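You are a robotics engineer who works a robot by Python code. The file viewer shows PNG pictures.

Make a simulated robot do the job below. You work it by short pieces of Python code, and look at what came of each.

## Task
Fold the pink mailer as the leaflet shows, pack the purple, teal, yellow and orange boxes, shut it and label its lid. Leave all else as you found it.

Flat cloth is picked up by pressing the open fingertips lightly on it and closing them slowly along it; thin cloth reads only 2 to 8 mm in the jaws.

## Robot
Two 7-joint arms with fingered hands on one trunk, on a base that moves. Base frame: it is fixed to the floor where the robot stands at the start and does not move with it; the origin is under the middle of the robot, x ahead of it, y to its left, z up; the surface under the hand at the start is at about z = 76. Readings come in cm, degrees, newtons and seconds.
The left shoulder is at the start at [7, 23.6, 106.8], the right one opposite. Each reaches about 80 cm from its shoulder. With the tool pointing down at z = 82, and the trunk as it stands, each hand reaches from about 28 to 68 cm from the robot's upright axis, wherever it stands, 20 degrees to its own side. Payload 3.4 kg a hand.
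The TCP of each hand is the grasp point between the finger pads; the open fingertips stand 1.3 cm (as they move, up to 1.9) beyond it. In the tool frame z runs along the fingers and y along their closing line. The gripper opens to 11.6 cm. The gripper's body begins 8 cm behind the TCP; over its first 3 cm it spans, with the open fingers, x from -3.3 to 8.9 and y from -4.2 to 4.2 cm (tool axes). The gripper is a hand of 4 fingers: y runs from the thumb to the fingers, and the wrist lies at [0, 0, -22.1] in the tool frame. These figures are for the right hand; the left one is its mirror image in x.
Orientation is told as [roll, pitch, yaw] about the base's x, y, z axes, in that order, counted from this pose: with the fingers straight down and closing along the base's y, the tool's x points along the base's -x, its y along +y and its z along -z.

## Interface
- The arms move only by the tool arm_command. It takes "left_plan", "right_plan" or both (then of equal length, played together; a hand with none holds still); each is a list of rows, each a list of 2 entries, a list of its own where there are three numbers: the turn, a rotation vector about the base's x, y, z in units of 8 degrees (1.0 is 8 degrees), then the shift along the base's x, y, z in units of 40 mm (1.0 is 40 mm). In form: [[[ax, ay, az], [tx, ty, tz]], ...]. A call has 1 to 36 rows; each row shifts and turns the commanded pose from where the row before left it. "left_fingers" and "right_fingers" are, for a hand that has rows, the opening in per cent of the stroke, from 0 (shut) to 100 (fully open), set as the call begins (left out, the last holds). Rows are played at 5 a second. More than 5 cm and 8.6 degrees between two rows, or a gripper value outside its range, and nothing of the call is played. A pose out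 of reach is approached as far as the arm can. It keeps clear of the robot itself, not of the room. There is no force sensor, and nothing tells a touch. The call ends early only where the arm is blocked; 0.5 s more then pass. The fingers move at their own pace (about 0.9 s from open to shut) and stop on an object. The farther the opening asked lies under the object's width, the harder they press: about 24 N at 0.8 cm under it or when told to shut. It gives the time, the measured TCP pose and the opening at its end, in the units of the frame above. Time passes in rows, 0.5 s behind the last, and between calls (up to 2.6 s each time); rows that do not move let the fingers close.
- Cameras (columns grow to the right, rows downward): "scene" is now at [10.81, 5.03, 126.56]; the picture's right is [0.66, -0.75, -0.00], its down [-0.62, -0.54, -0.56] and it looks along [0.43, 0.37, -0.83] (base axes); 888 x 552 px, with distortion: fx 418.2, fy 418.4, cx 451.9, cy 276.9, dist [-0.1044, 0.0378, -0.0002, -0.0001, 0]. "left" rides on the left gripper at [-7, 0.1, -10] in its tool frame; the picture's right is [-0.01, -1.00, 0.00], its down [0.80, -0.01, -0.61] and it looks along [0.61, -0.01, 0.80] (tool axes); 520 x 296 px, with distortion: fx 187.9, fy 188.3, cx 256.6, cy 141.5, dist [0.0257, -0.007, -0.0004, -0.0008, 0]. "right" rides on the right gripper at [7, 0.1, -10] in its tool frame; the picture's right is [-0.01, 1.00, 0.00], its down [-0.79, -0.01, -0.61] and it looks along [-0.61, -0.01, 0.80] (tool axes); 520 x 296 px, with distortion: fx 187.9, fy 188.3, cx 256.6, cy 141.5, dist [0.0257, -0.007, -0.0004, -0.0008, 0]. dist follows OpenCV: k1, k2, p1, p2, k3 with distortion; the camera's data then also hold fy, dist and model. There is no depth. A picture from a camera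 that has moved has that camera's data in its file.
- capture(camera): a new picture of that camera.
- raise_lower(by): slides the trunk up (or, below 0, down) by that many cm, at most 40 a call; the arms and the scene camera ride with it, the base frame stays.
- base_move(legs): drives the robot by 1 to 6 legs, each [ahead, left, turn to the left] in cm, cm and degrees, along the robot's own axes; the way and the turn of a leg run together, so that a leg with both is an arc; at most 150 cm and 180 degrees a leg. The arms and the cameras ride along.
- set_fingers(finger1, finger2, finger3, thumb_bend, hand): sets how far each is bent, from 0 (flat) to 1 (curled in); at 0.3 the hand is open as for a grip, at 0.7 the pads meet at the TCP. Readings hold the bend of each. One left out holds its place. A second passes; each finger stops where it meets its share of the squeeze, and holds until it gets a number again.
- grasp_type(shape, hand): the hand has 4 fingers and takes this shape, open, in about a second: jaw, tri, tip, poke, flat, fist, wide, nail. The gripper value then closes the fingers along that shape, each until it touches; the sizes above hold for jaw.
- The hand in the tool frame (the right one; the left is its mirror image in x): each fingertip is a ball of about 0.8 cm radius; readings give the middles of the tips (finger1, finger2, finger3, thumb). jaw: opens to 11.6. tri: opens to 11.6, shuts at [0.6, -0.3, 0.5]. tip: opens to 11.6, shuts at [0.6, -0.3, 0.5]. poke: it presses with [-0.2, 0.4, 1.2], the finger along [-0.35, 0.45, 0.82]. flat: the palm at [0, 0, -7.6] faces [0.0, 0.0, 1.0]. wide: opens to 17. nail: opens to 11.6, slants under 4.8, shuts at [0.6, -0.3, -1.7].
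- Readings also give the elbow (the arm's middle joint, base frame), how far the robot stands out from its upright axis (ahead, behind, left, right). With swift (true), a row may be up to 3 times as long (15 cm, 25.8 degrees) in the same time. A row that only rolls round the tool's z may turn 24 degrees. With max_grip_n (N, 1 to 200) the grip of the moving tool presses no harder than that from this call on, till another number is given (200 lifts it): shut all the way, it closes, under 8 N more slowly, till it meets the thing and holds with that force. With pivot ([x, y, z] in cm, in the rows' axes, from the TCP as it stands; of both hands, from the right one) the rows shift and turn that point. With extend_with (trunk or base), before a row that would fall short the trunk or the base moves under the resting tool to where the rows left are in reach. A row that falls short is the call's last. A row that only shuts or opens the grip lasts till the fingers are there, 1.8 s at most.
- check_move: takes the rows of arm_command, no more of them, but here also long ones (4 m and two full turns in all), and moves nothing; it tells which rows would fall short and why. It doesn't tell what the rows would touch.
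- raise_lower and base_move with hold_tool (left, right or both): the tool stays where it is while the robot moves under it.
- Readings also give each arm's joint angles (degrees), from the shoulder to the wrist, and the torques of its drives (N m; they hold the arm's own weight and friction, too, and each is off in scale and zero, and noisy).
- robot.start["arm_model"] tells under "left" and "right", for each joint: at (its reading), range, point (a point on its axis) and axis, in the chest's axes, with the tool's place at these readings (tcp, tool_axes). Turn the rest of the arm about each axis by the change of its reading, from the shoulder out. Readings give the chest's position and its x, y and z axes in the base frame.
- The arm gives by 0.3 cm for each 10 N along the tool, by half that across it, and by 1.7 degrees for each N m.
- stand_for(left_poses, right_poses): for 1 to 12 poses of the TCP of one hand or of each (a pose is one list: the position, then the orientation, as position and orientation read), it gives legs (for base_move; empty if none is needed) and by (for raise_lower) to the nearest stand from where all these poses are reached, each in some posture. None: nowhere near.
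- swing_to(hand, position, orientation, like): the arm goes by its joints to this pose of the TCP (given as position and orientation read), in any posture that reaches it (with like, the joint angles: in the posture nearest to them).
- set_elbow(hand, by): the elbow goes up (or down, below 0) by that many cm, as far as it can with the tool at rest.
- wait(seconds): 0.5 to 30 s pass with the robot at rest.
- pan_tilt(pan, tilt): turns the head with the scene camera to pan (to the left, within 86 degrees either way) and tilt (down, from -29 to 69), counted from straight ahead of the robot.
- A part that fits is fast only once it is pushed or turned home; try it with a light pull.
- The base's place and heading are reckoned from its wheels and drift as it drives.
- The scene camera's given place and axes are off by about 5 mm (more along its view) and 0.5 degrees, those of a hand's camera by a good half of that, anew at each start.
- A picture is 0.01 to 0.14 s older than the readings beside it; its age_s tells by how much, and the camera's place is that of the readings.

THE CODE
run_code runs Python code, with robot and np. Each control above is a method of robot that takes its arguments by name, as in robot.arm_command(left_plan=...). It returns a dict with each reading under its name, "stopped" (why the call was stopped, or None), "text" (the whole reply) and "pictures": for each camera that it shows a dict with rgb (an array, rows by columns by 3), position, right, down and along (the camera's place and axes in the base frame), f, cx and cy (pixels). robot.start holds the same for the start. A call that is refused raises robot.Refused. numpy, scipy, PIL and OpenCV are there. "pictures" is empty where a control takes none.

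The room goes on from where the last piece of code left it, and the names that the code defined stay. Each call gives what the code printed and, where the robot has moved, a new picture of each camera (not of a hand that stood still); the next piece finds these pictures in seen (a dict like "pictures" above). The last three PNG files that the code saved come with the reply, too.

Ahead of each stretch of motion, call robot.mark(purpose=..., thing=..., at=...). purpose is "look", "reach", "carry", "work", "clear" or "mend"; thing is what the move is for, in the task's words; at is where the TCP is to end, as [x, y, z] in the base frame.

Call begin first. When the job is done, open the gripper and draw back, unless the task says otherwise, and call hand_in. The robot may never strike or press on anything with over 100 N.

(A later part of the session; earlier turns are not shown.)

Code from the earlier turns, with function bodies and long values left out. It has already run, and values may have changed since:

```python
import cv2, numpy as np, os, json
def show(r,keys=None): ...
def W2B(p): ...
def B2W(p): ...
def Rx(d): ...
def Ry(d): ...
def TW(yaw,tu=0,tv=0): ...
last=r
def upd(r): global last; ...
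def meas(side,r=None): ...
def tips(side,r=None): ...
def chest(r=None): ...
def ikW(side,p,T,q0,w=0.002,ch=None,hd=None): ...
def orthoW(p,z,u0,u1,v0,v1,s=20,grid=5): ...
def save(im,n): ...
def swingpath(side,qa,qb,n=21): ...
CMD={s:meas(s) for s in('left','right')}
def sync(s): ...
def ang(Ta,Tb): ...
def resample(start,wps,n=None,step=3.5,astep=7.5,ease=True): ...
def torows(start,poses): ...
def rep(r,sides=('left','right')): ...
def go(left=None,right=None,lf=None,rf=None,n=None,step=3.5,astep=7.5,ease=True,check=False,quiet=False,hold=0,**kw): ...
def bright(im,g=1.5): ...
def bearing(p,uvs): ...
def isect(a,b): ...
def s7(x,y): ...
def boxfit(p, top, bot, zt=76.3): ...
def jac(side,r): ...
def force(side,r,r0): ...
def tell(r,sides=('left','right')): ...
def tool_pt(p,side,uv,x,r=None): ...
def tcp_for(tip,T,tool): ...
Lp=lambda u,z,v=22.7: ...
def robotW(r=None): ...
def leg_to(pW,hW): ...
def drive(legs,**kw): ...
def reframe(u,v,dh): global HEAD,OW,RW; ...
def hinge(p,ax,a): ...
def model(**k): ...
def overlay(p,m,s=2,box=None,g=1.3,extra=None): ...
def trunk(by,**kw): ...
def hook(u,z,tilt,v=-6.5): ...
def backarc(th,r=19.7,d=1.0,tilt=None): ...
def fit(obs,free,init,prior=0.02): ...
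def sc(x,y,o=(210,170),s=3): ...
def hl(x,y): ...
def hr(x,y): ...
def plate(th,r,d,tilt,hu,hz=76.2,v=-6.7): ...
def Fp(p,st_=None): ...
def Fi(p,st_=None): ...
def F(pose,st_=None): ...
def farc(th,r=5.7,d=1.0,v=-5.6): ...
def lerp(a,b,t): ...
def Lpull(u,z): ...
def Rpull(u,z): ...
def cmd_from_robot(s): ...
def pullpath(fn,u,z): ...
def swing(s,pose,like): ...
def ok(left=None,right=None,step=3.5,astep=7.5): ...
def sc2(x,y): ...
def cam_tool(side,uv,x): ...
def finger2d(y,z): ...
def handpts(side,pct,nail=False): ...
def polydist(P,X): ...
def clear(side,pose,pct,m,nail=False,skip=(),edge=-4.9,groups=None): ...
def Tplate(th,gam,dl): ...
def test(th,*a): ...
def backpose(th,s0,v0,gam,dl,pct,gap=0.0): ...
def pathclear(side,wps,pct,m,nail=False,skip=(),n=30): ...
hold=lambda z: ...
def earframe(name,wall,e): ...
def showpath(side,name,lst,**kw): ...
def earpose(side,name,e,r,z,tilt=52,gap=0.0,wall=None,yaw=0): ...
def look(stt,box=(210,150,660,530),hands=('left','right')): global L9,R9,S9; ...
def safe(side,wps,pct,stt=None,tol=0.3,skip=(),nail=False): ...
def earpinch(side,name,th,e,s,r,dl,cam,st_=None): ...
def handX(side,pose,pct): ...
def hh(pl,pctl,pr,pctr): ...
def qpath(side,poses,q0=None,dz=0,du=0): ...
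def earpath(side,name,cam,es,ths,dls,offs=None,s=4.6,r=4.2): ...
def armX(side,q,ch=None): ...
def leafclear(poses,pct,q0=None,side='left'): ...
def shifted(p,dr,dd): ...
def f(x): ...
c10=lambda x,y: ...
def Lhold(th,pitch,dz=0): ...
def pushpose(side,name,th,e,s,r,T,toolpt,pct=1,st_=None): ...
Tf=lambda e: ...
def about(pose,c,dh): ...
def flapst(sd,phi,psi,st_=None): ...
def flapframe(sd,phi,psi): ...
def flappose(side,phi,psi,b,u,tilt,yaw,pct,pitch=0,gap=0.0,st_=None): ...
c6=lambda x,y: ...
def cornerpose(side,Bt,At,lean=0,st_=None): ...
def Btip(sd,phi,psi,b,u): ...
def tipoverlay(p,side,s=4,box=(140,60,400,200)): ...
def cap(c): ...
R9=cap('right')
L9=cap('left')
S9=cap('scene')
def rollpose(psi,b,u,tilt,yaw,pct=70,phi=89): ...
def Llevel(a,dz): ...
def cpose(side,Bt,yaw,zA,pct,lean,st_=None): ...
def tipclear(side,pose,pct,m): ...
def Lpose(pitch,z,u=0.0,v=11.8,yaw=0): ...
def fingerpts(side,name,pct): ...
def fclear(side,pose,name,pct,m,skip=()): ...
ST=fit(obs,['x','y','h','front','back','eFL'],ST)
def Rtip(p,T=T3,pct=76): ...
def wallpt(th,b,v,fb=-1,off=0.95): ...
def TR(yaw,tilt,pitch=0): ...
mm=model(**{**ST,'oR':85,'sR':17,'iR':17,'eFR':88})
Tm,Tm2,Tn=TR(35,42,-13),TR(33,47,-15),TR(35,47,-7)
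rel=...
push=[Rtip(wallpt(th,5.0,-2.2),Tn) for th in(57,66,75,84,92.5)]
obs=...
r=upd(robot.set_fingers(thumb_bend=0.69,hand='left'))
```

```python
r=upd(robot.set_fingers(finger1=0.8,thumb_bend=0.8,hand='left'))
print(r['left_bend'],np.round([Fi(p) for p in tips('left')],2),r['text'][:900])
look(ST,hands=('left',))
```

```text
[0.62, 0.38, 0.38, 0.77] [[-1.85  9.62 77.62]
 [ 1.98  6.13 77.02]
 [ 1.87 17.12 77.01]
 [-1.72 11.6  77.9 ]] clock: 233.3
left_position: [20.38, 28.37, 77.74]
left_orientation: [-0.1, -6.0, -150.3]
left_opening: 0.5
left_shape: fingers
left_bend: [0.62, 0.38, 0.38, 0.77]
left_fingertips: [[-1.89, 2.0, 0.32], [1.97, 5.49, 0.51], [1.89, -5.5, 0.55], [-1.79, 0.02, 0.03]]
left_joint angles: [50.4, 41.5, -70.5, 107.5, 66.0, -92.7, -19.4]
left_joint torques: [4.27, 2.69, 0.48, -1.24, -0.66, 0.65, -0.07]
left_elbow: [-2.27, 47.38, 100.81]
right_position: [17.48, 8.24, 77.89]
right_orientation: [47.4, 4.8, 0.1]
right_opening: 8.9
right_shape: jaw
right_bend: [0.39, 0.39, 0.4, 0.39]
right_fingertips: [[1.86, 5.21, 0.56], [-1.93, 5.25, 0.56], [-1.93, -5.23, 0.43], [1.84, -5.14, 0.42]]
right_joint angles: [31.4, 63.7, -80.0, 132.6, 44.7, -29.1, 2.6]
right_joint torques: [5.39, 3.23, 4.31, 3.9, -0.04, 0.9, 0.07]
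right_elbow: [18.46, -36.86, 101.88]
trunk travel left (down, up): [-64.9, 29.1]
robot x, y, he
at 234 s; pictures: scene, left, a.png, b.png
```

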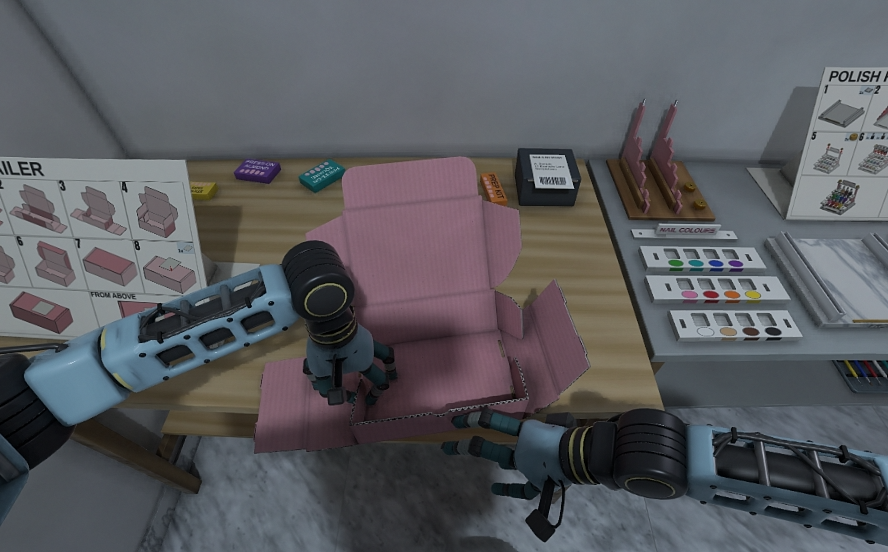

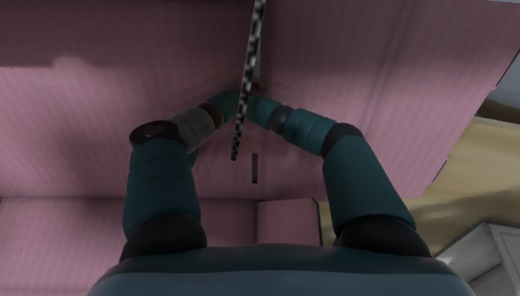

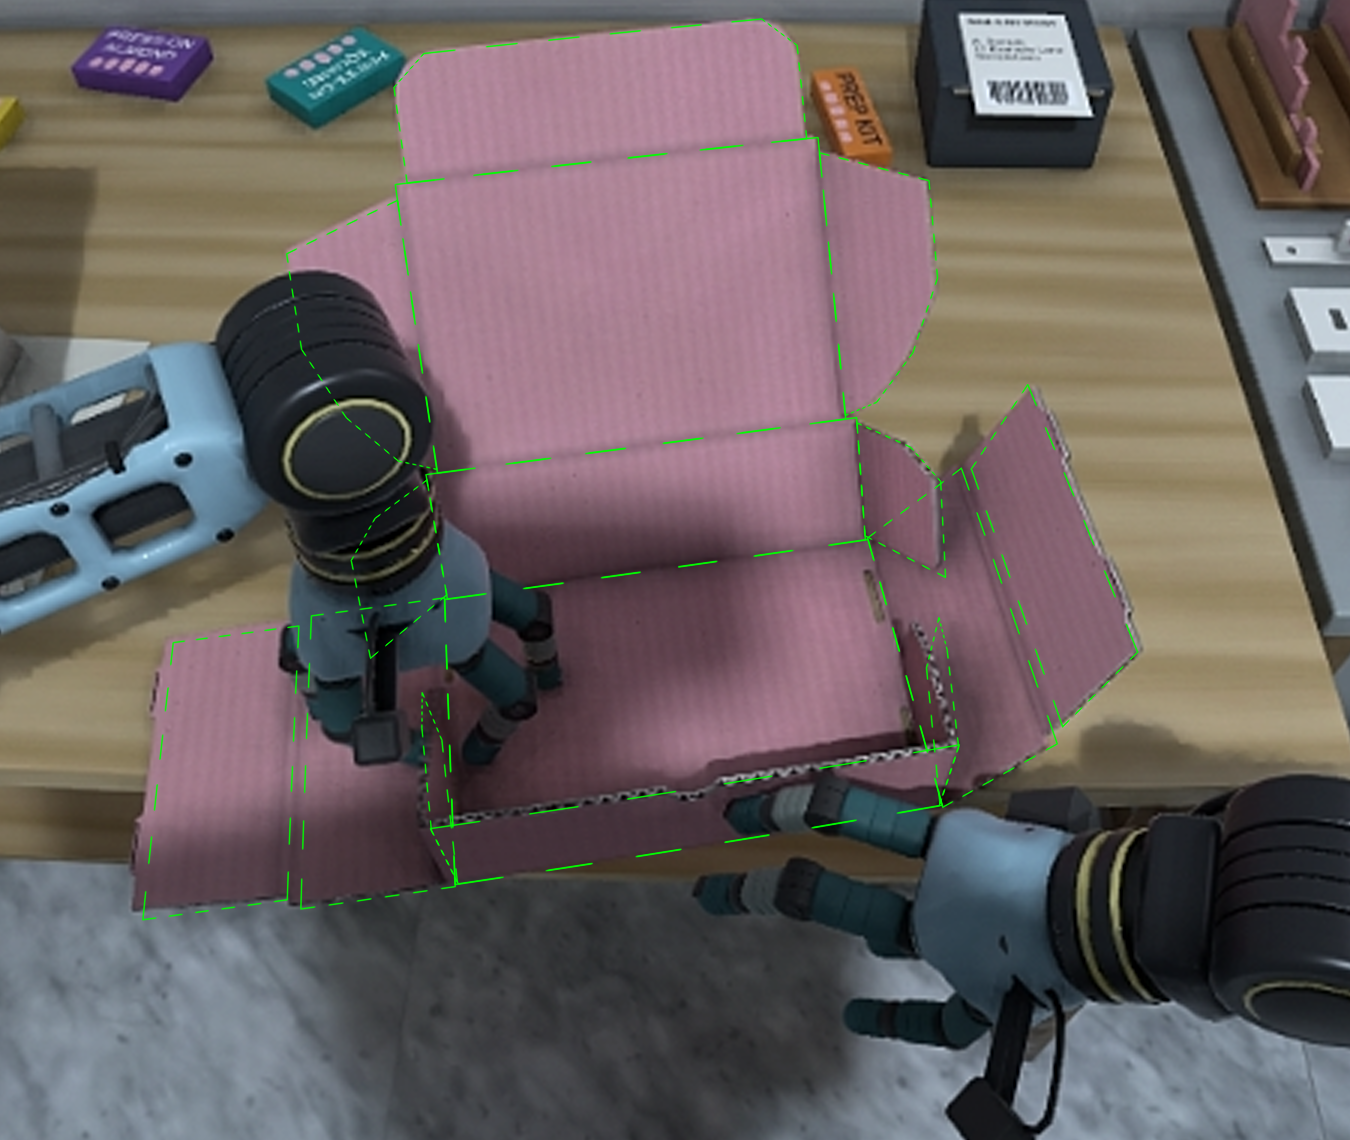

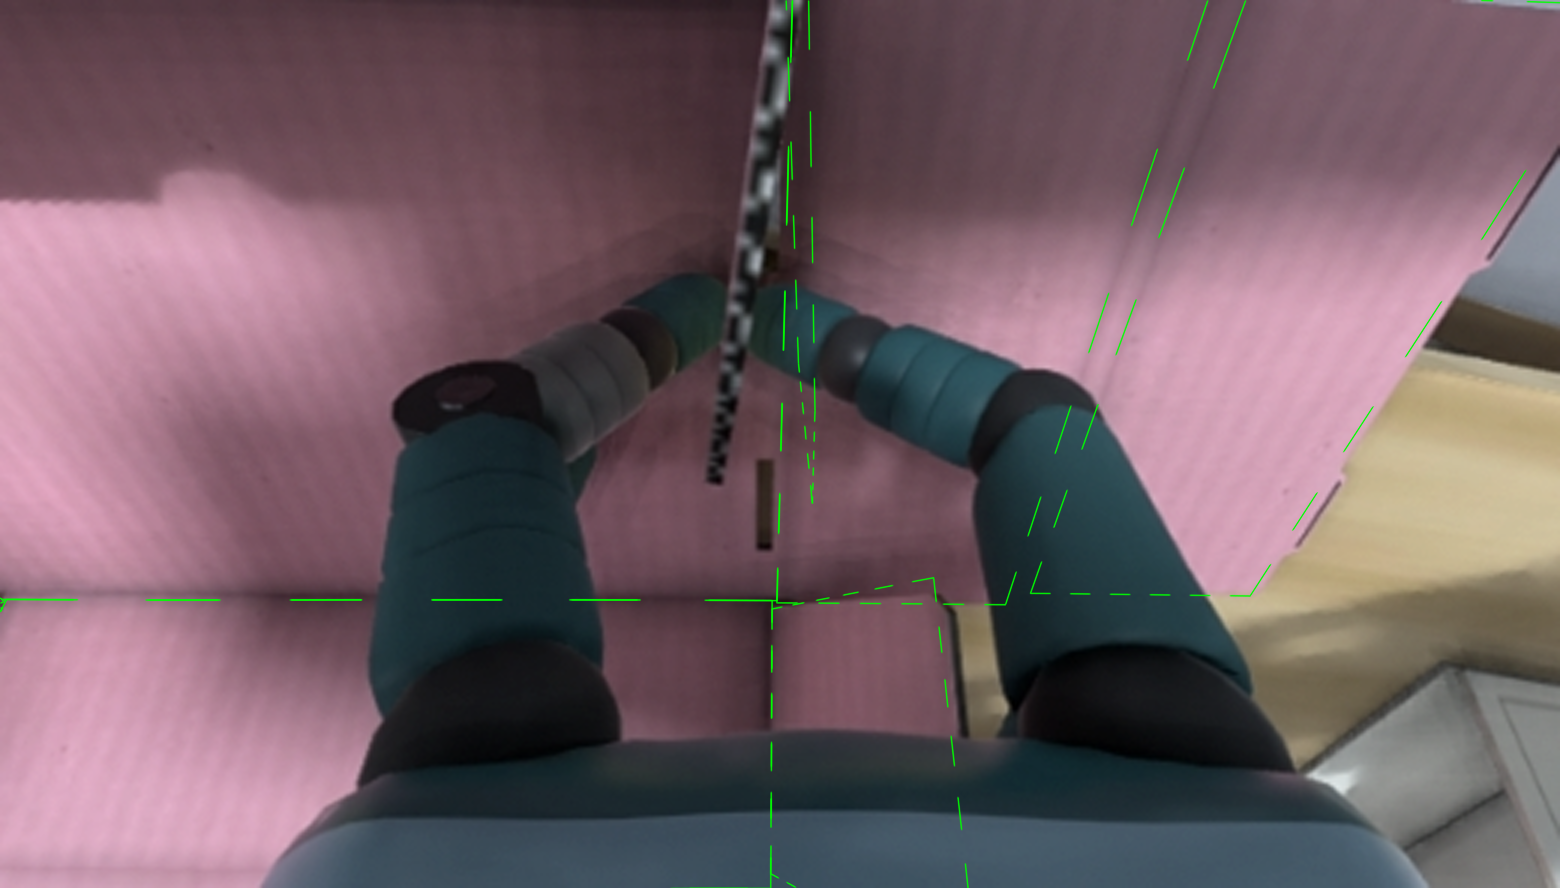

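```python
obs=[(S9,'eBR',1,sc2(937,568)),(S9,'eBR',2,sc2(936,478)),(S9,'back',2,sc2(857,420)),(S9,'iR',1,sc2(1143,652)),(S9,'iR',2,sc2(1037,387)),(S9,'oR',1,sc2(1060,747)),(S9,'oR',2,sc2(968,466)),(S9,'eFR',2,sc2(915,624))]
ST.update(eFL=99,front=91.5)
ST=fit(obs,['eBR','back','oR','iR','eFR'],ST)
def EP(th,e=88,s=3.4,r=4.0,dl=65): return earpinch('right','eBR',th,e,s,r,dl,-1)
m=model(**ST);PL=meas('left')
th0=ST['back']
for pct in(45,55,65):
    P=EP(th0);print(pct,[fclear('right',P,n,pct,m) for n in('fB','rB','rA','fA')],{k:v for k,v in clear('right',P,pct,m).items() if k in('body','cam','wrist')})
for th in(th0,70,80,91):
    P=EP(th);mm=model(**{**ST,'back':th,'eBR':88});print(th,P[0],[fclear('right',P,n,2,mm,skip=('eBR',)) for n in('fB','rB','rA','fA')],{k:v for k,v in clear('right',P,2,mm).items() if k in('body','cam','wrist')},hh(PL,80,P,2))
    print('   left vs back',{k:v for k,v in clear('left',PL,80,{k:mm[k] for k in('eBL','back','lid','wL','tuck')},edge=999).items() if v[0]<2.5})
print(qpath('right',[EP(t) for t in(th0,70,80,91)]))
```

```text
{'x': 0.6, 'tip': 0.0, 'back': 52.4, 'y': -1.0, 'h': 10.4, 'lid': -6, 'front': 91.5, 'eFL': 99, 'eFR': 89.2, 'eBR': 72.2, 'wR': 37.3, 'eBL': 64, 'oR': 47.1, 'sR': 12, 'iR': 13.6} res [1.7 0.8 1.4 0.7 0.8 0.8 1.2 1.8]
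45 [(3.9, 'eBR'), (1.3, 'back'), (-0.1, 'oR'), (0.0, 'oR')] {'body': (2.1, 'wR'), 'wrist': (6.5, 'wR'), 'cam': (2.4, 'wR')}
55 [(4.3, 'base'), (1.3, 'back'), (-0.2, 'oR'), (-0.4, 'oR')] {'body': (2.1, 'wR'), 'wrist': (6.5, 'wR'), 'cam': (2.4, 'wR')}
65 [(4.4, 'base'), (1.4, 'back'), (-0.1, 'oR'), (-0.8, 'oR')] {'body': (2.1, 'wR'), 'wrist': (6.5, 'wR'), 'cam': (2.4, 'wR')}
52.4 [  9.33 -11.24  81.79] [(3.5, 'oR'), (1.4, 'back'), (1.5, 'wR'), (1.6, 'iR')] {'body': (2.1, 'wR'), 'wrist': (6.5, 'wR'), 'cam': (2.4, 'wR')} 13.5
   left vs back {'mid-': (0.6, 'eBL'), 'prox-': (0.5, 'eBL'), 'body': (2.0, 'eBL')}
70 [  7.7  -11.54  81.23] [(2.7, 'eFR'), (1.4, 'back'), (1.5, 'wR'), (1.3, 'iR')] {'body': (2.1, 'wR'), 'wrist': (6.5, 'wR'), 'cam': (2.4, 'wR')} 11.8
   left vs back {'tip-': (1.9, 'eBL'), 'mid-': (0.3, 'eBL'), 'prox-': (-0.5, 'eBL'), 'body': (1.5, 'eBL')}
80 [  6.88 -11.69  80.7 ] [(1.9, 'eFR'), (1.4, 'back'), (1.4, 'iR'), (0.8, 'oR')] {'body': (2.1, 'wR'), 'wrist': (6.5, 'wR'), 'cam': (2.4, 'wR')} 12.0
   left vs back {'tip-': (1.6, 'eBL'), 'mid-': (0.2, 'eBL'), 'prox-': (-0.4, 'eBL'), 'body': (1.9, 'eBL')}
91 [  6.09 -11.83  79.95] [(1.2, 'eFR'), (1.4, 'back'), (1.2, 'iR'), (0.1, 'oR')] {'body': (2.1, 'iR'), 'wrist': (6.5, 'wR'), 'cam': (1.4, 'front')} 13.1
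   left vs back {'tip-': (1.6, 'eBL'), 'mid-': (0.7, 'eBL'), 'prox-': (0.3, 'eBL'), 'body': (2.4, 'eBL'), 'wrist': (0.6, 'lid'), 'cam': (0.9, 'wL')}
(array([[ 69.28,  13.89, -76.7 ,  63.63,  76.95, -97.62, -53.45],
       [ 64.13,  27.78, -77.36,  92.63,  63.94, -87.33, -39.6 ],
       [ 61.08,  33.47, -79.2 , 104.23,  53.14, -81.86, -32.58],
       [ 56.96,  38.28, -82.09, 113.63,  37.94, -76.74, -24.88]]), 0.0)
at 234 s; pictures: none, as the robot has not moved
```

```python
def back(P,d): return (P[0]-d*P[1][:,2],P[1])
E0=EP(52.5)
w1=Rtip([-11,-2.2,81.6],Tn)
w2=F((np.array([-12.5,-5,85.5]),TR(22,33,-14)))
w3=F((np.array([-6,-8,90]),TR(6,12,-12)))
w4=(back(E0,8.5)[0]+[-3,0,0],E0[1]);w5=back(E0,5.5)
wps=[w1,w2,w3,w4,w5]
print(qpath('right',wps)[0].round(),[hh(PL,80,p,60) for p in wps])
good=safe('right',wps[0:],60,skip=())
print(pathclear('right',wps,76,model(**ST),skip=('front',)),[{k:v for k,v in clear('right',p,70,model(**ST)).items() if v[0]<2} for p in resample(w1,[w2,w3],8,ease=False)],ok(right=wps))
```

```text
[[  27.   65.  -79.  136.   38.  -30.    7.]
 [  47.   55.  -70.  132.   82.  -63.  -15.]
 [  68.   36.  -72.  111.   91.  -94.  -23.]
 [  79.   18.  -78.   73.   87. -103.  -47.]
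 [  77.   14.  -80.   62.   84. -100.  -53.]] [11.8, 10.9, 10.5, 11.9, 13.6]
right clearance {'tip-': (1.3, 'iR')}
{'tip-': (0.4, 'iR'), 'mid-': (0.8, 'iR')} [{}, {}, {}, {}, {'tip-': (1.7, 'front')}, {'tip-': (1.5, 'front')}, {}, {}] True
at 234 s; pictures: scene
```

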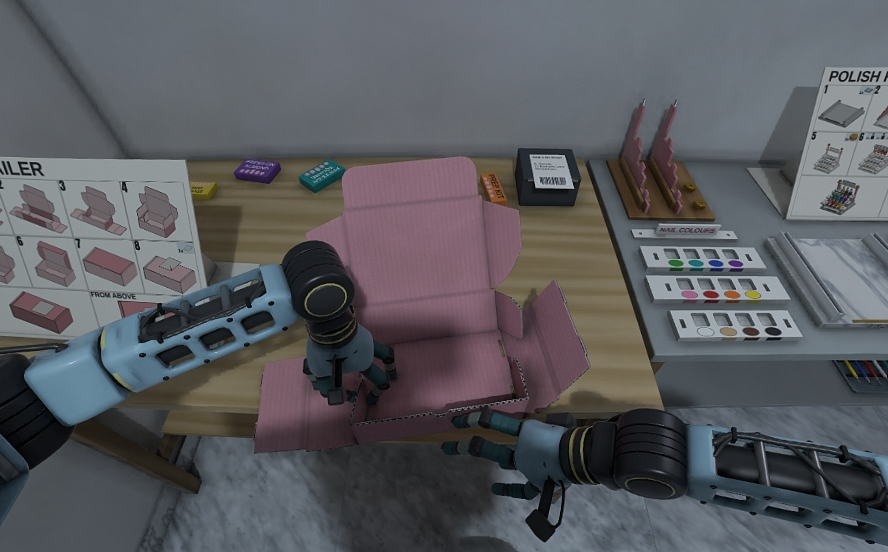

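```python
robot.mark(purpose='clear',thing='pink mailer front wall',at=W2B(w1[0]).tolist())
r=go(right=[w1],n=2)
print(r['left_bend'],r['left_fingertips'])
look(ST)
```

```text
right pos [-13.12  -8.06  78.36] err [0.06 0.04 0.07] aerr 0.2 open 8.87 bend [0.39, 0.39, 0.4, 0.39] 
   q [27.2, 66.6, -79.3, 136.9, 38.3, -29.1, 6.5] tq [5.04, 3.76, 2.89, 4.04, 0.11, 0.62, 0.01] elbow [-26. -51. 103.]
[0.66, 0.38, 0.38, 0.77] [[-1.9, 1.43, 0.13], [1.97, 5.49, 0.51], [1.89, -5.5, 0.55], [-1.82, -0.07, 0.1]]
at 235 s; pictures: scene, right, a.png, b.png
```

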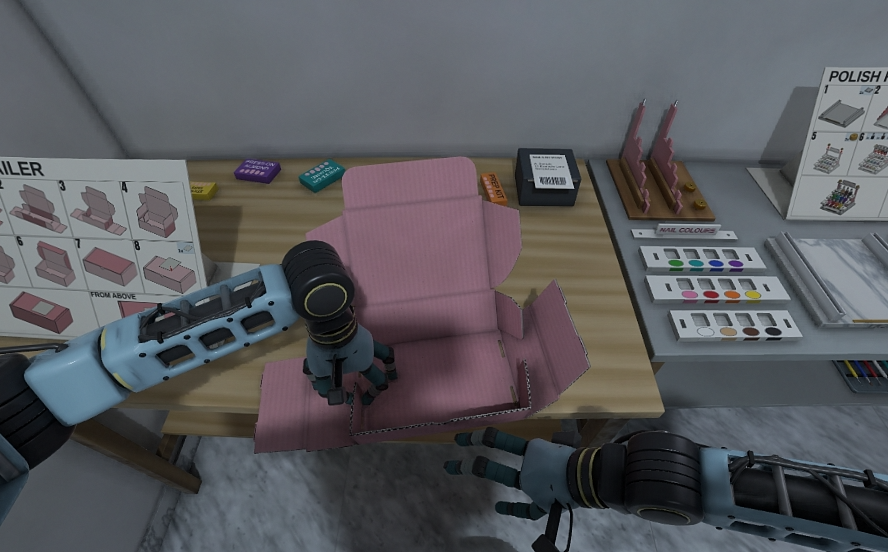

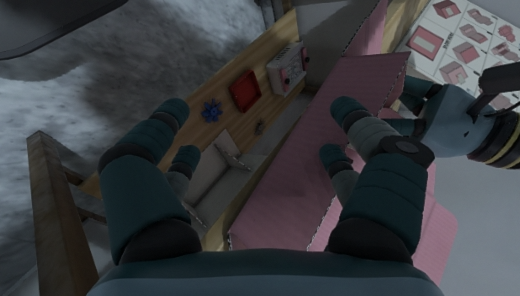

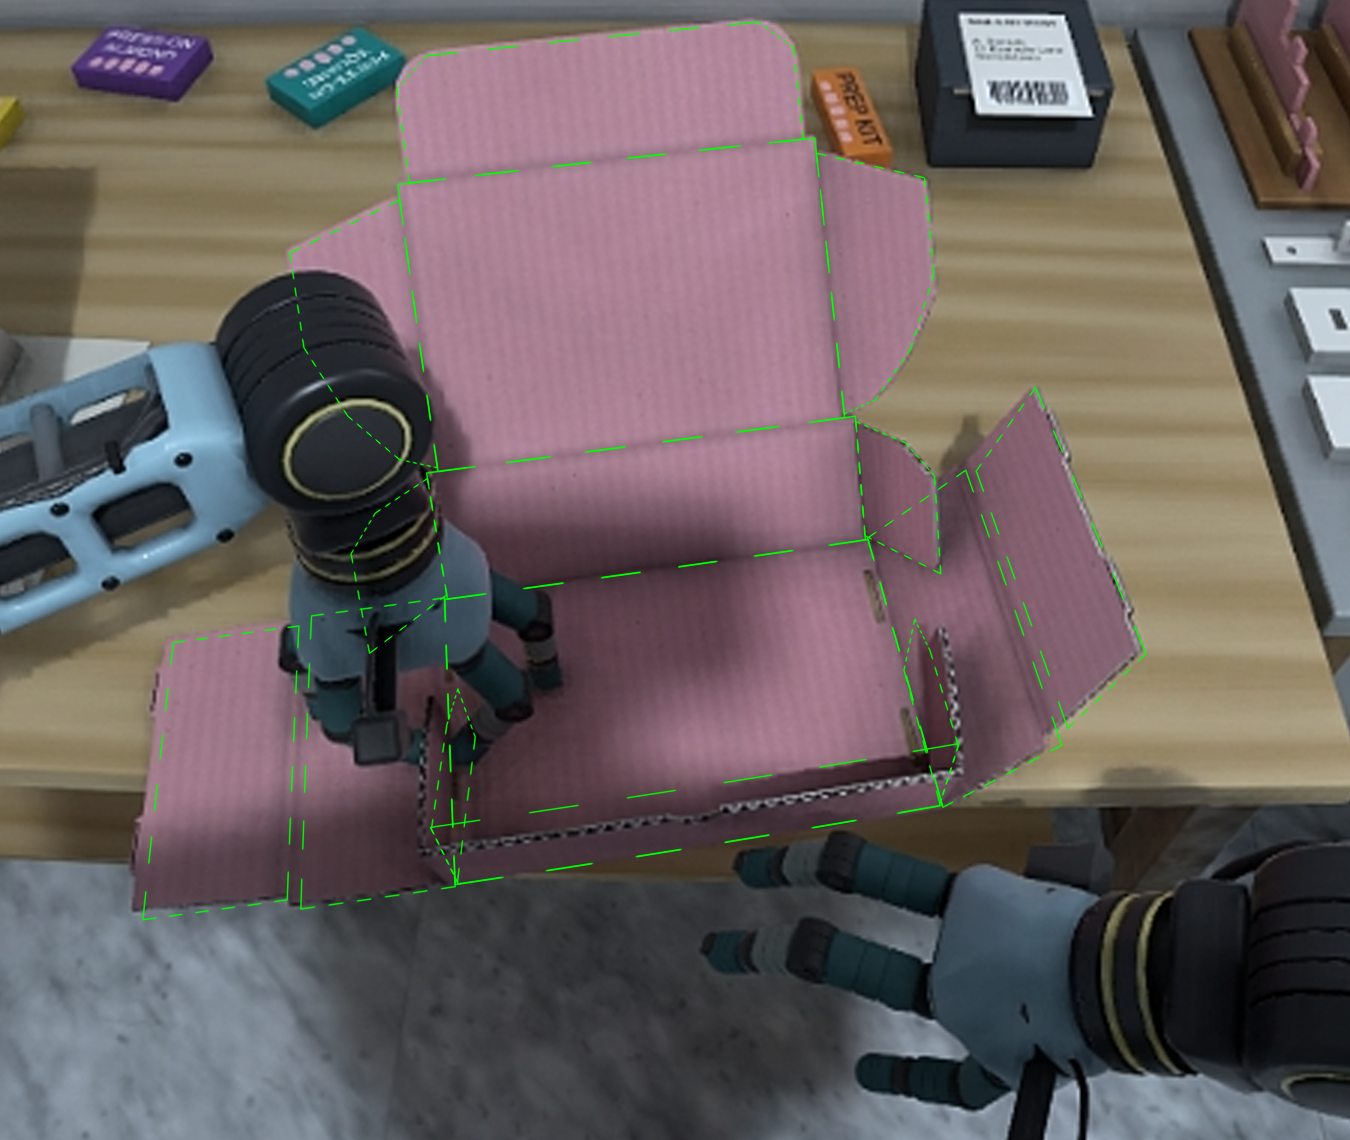

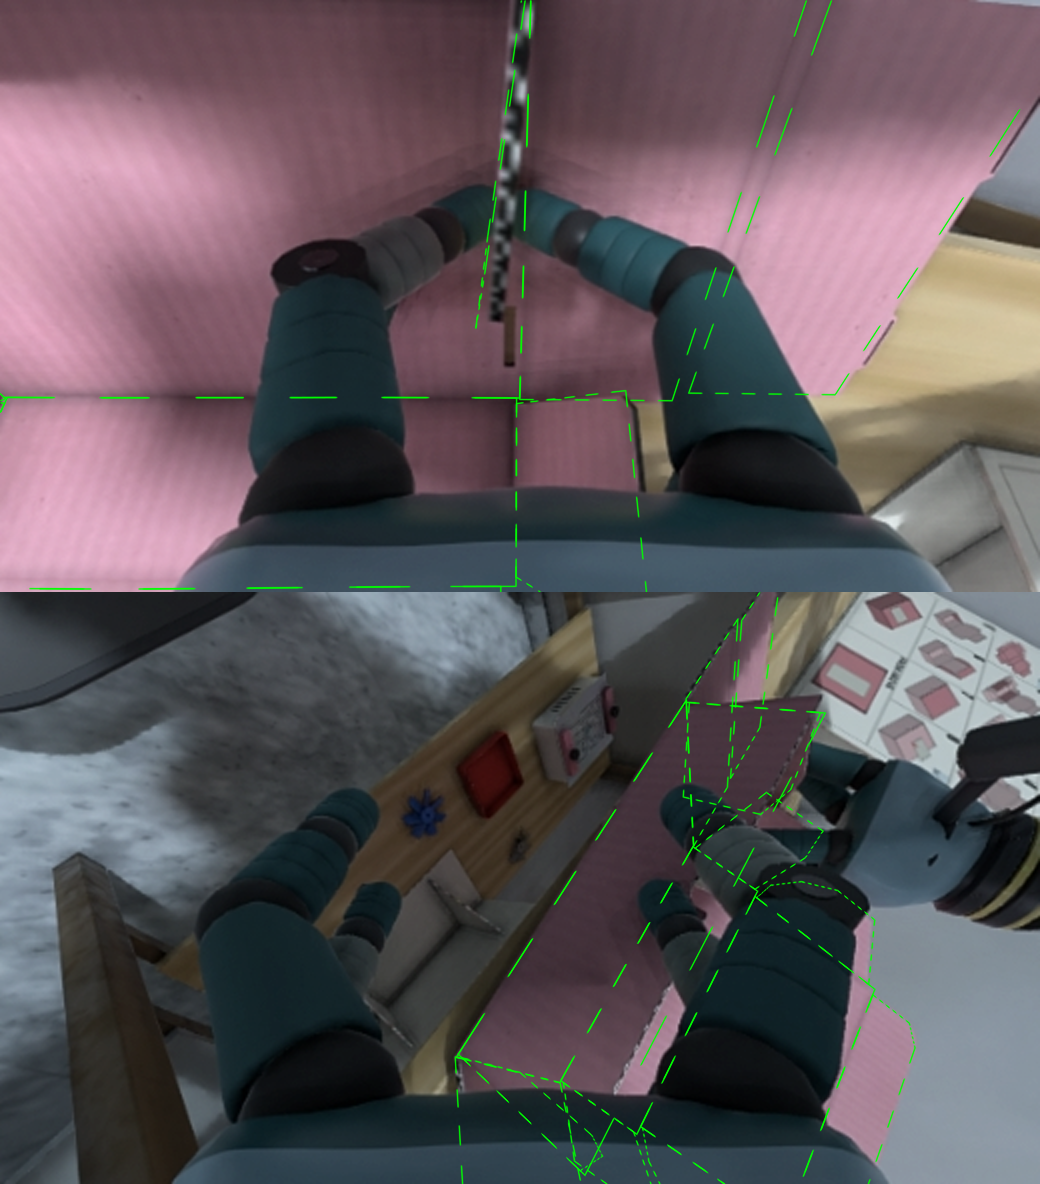

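```python
obs=[(S9,'front',1,sc2(422,853)),(S9,'front',2,sc2(961,771)),(L9,'eFL',2,hl(497,320)),(R9,'front',1,hr(819,696))]
fit(obs,['front','eFL'],ST)
Lp=L9
r=upd(robot.wait(seconds=1.0))
print(r['clock'],r['left_bend'],r['left_fingertips'],np.round([Fi(p) for p in tips('left')],2))
look({**ST,'front':82,'eFL':95})
```

```text
{'x': 0.6, 'tip': 0.0, 'back': 52.4, 'y': -1.0, 'h': 10.4, 'lid': -6, 'front': 82.1, 'eFL': 94.6, 'eFR': 89.2, 'eBR': 72.2, 'wR': 37.3, 'eBL': 64, 'oR': 47.1, 'sR': 12, 'iR': 13.6} res [3.  1.4 4.4 5. ]
236.4 [0.61, 0.37, 0.38, 0.86] [[-1.98, 2.15, 0.33], [1.89, 5.51, 0.37], [1.95, -5.42, 0.51], [-1.89, 1.09, -0.72]] [[-1.95  9.52 77.58]
 [ 1.9   6.16 77.14]
 [ 1.95 17.09 77.03]
 [-1.75 10.58 78.62]]
at 236 s; pictures: scene, a.png, b.png
```

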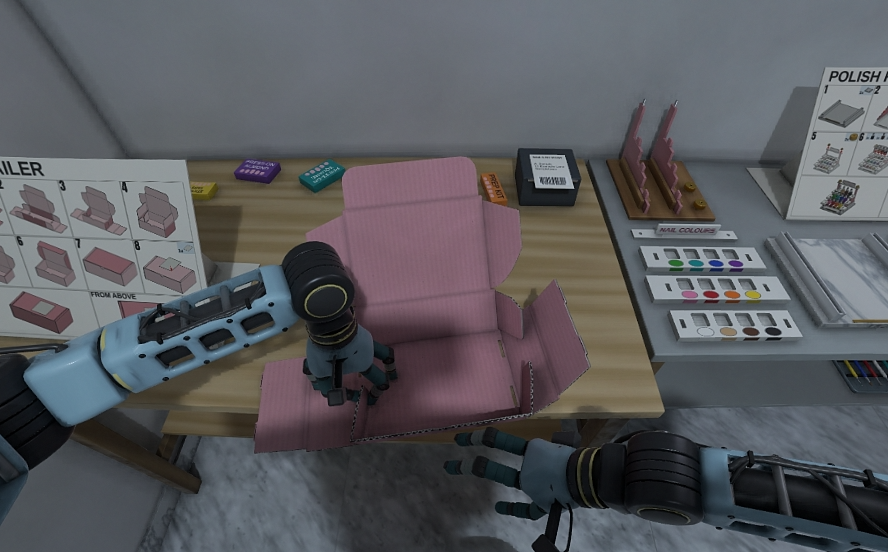

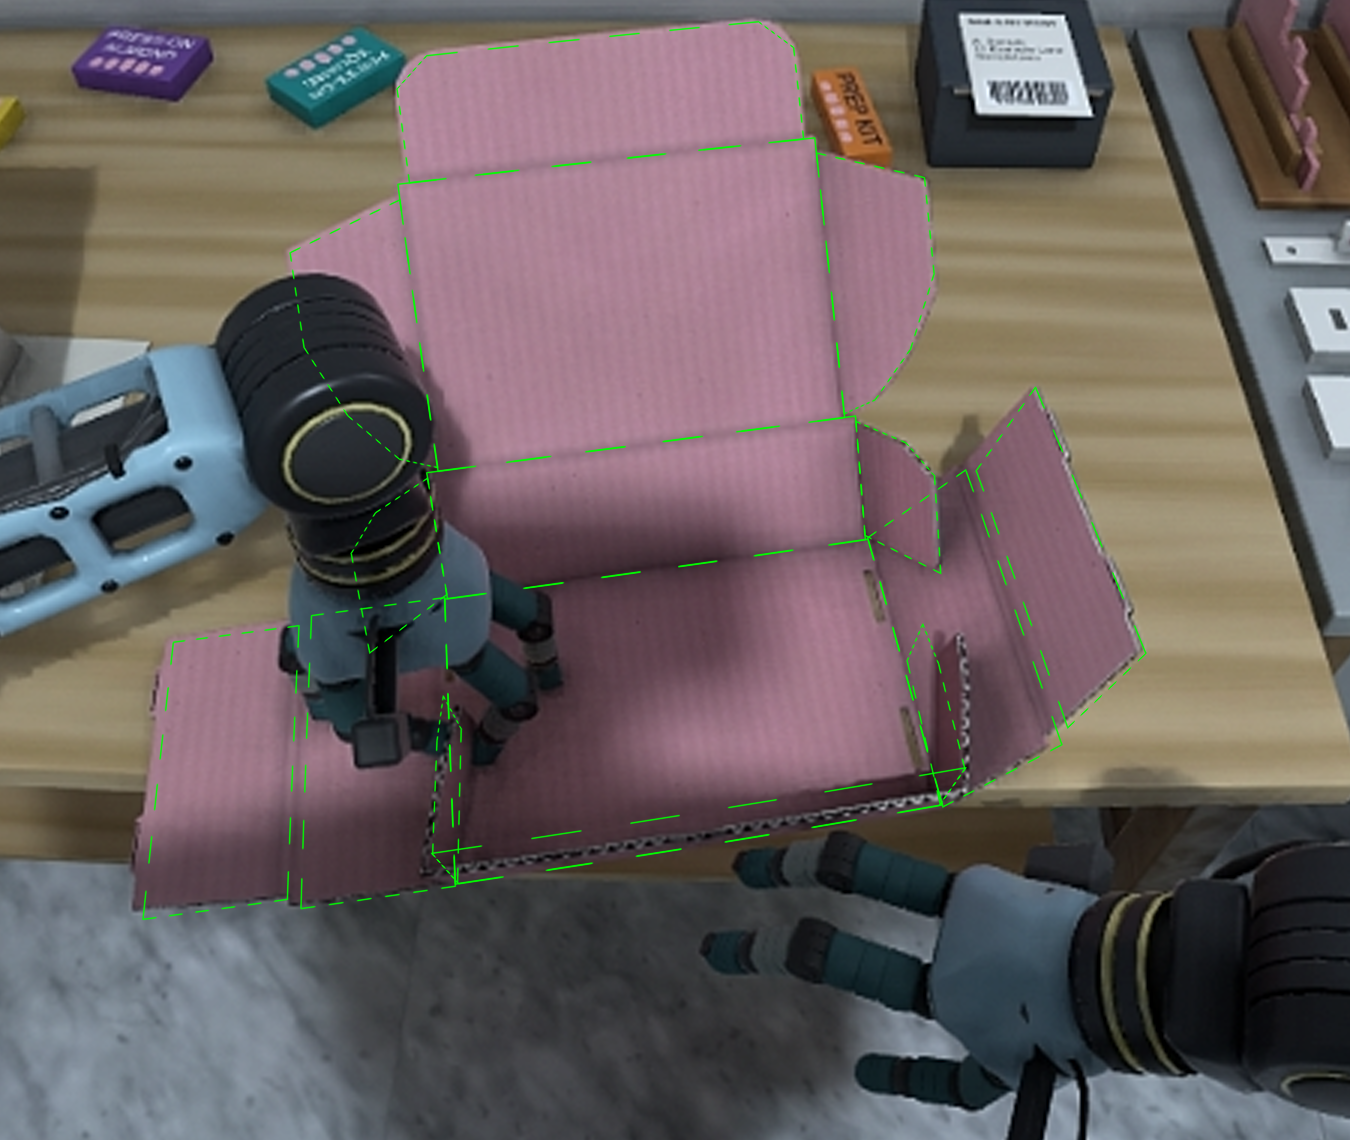

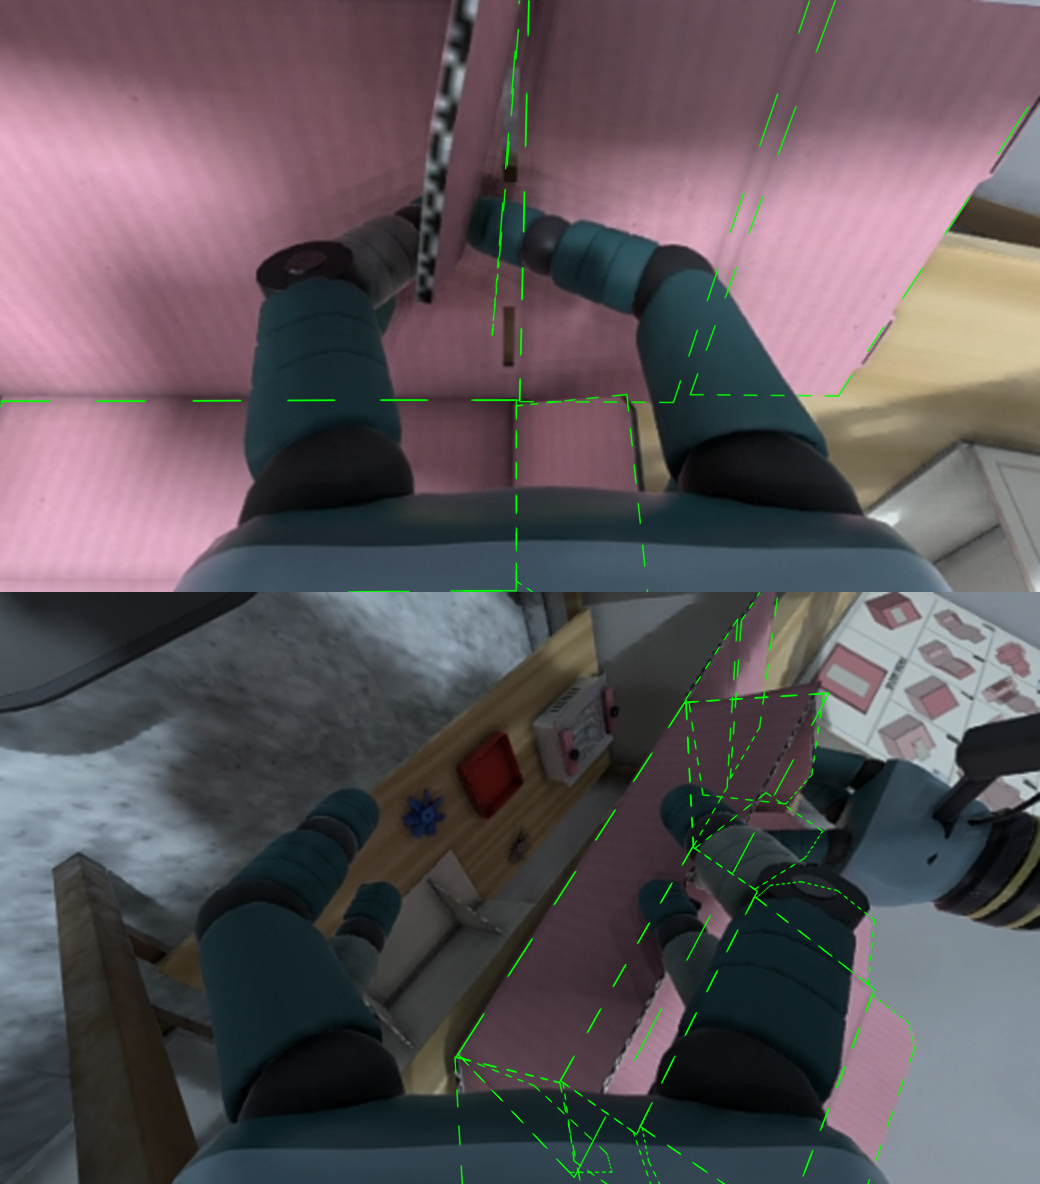

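```python
Sa=S9;La_=L9
r=upd(robot.wait(seconds=2.0))
print(r['clock'],r['left_bend'],r['left_fingertips'])
Sb=cap('scene');Lb_=cap('left')
import cv2
a=np.hstack([cv2.resize(bright(p['rgb'])[400:470,320:560] if False else p['rgb'][360:470,320:560],None,fx=3,fy=3,interpolation=cv2.INTER_CUBIC) for p in(Sa,Sb)])
b=np.hstack([cv2.resize(p['rgb'][0:200,140:380],None,fx=3,fy=3,interpolation=cv2.INTER_CUBIC) for p in(La_,Lb_)])
save(np.clip(np.vstack([a,b]).astype(float)*1.3,0,255).astype(np.uint8),'a.png')
```

```text
238.4 [0.61, 0.37, 0.38, 0.86] [[-1.98, 2.15, 0.33], [1.89, 5.51, 0.37], [1.95, -5.42, 0.51], [-1.93, 1.21, -0.76]]
at 238 s; pictures: scene, a.png
```

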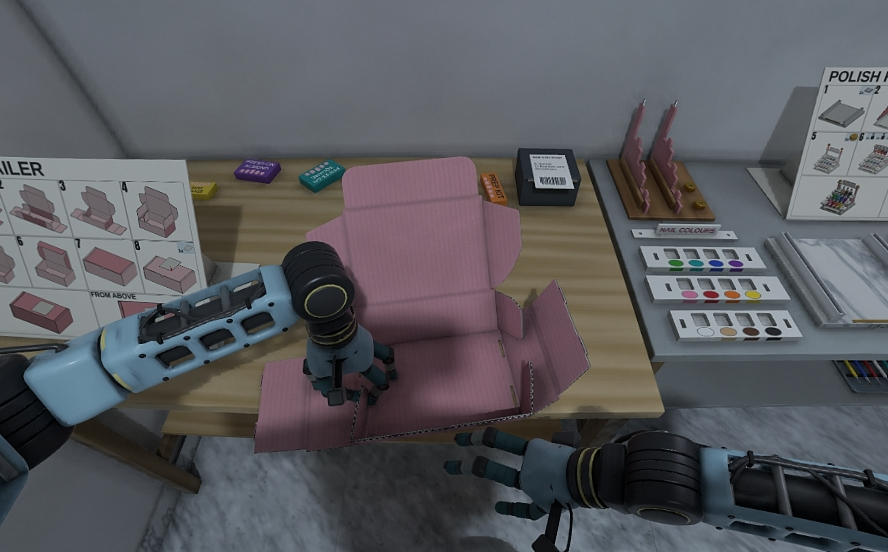

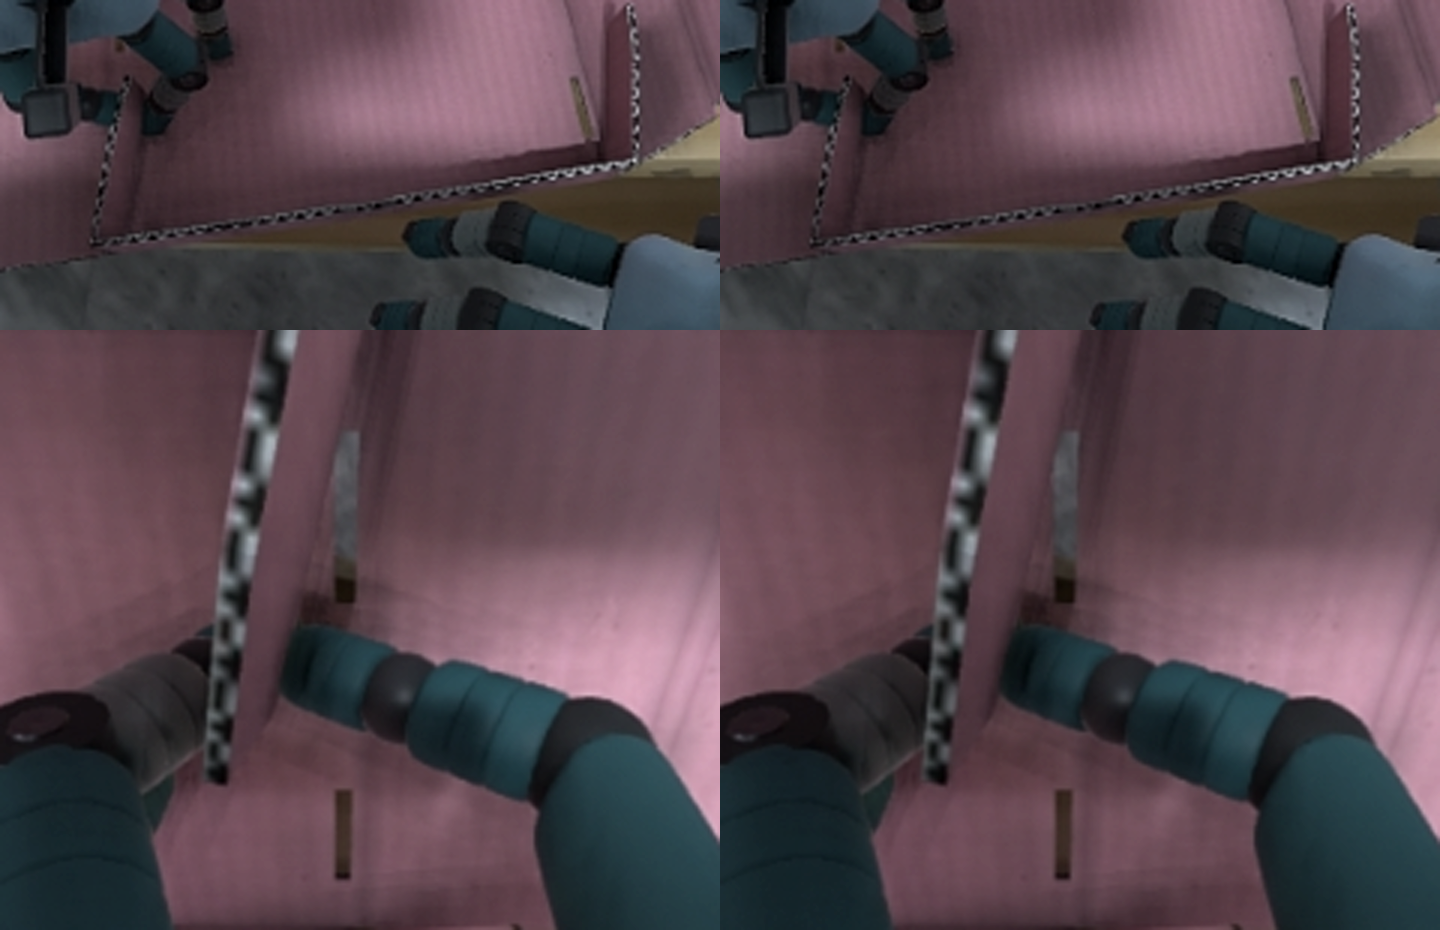

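```python
robot.mark(purpose='mend',thing='pink mailer front wall',at=W2B(push[-1][0]).tolist())
pA=Rtip(wallpt(75,5.0,-2.2),Tn)
r=go(right=[pA],n=2,quiet=True)
r=upd(robot.set_fingers(finger1=0.62,thumb_bend=0.64,hand='left'))
print(r['left_bend'],r['left_fingertips'])
rb=r
r=go(right=[Rtip(wallpt(th,5.0,-2.2),Tn) for th in(84,93.5)],n=5)
print(force('right',r,rb),r['left_bend'],r['left_fingertips'])
ST.update(front=92,eFL=82)
look(ST)
```

```text
[0.62, 0.38, 0.38, 0.61] [[-1.85, 1.97, 0.44], [1.93, 5.49, 0.52], [1.88, -5.55, 0.46], [-1.88, -1.9, 0.37]]
right pos [-10.47  -7.75  77.94] err [ 0.12 -0.13  0.03] aerr 0.4 open 8.82 bend [0.39, 0.4, 0.4, 0.39] 
   q [31.5, 63.7, -79.8, 132.4, 45.5, -29.2, 2.0] tq [5.99, 3.75, 4.75, 3.9, -0.1, 0.98, 0.11] elbow [-25. -51. 102.]
[ 2.27 -0.3   1.25] [0.62, 0.38, 0.38, 0.61] [[-1.85, 1.97, 0.44], [1.91, 5.57, 0.43], [1.88, -5.55, 0.46], [-1.88, -1.9, 0.37]]
at 242 s; pictures: scene, right, left, a.png, b.png
```

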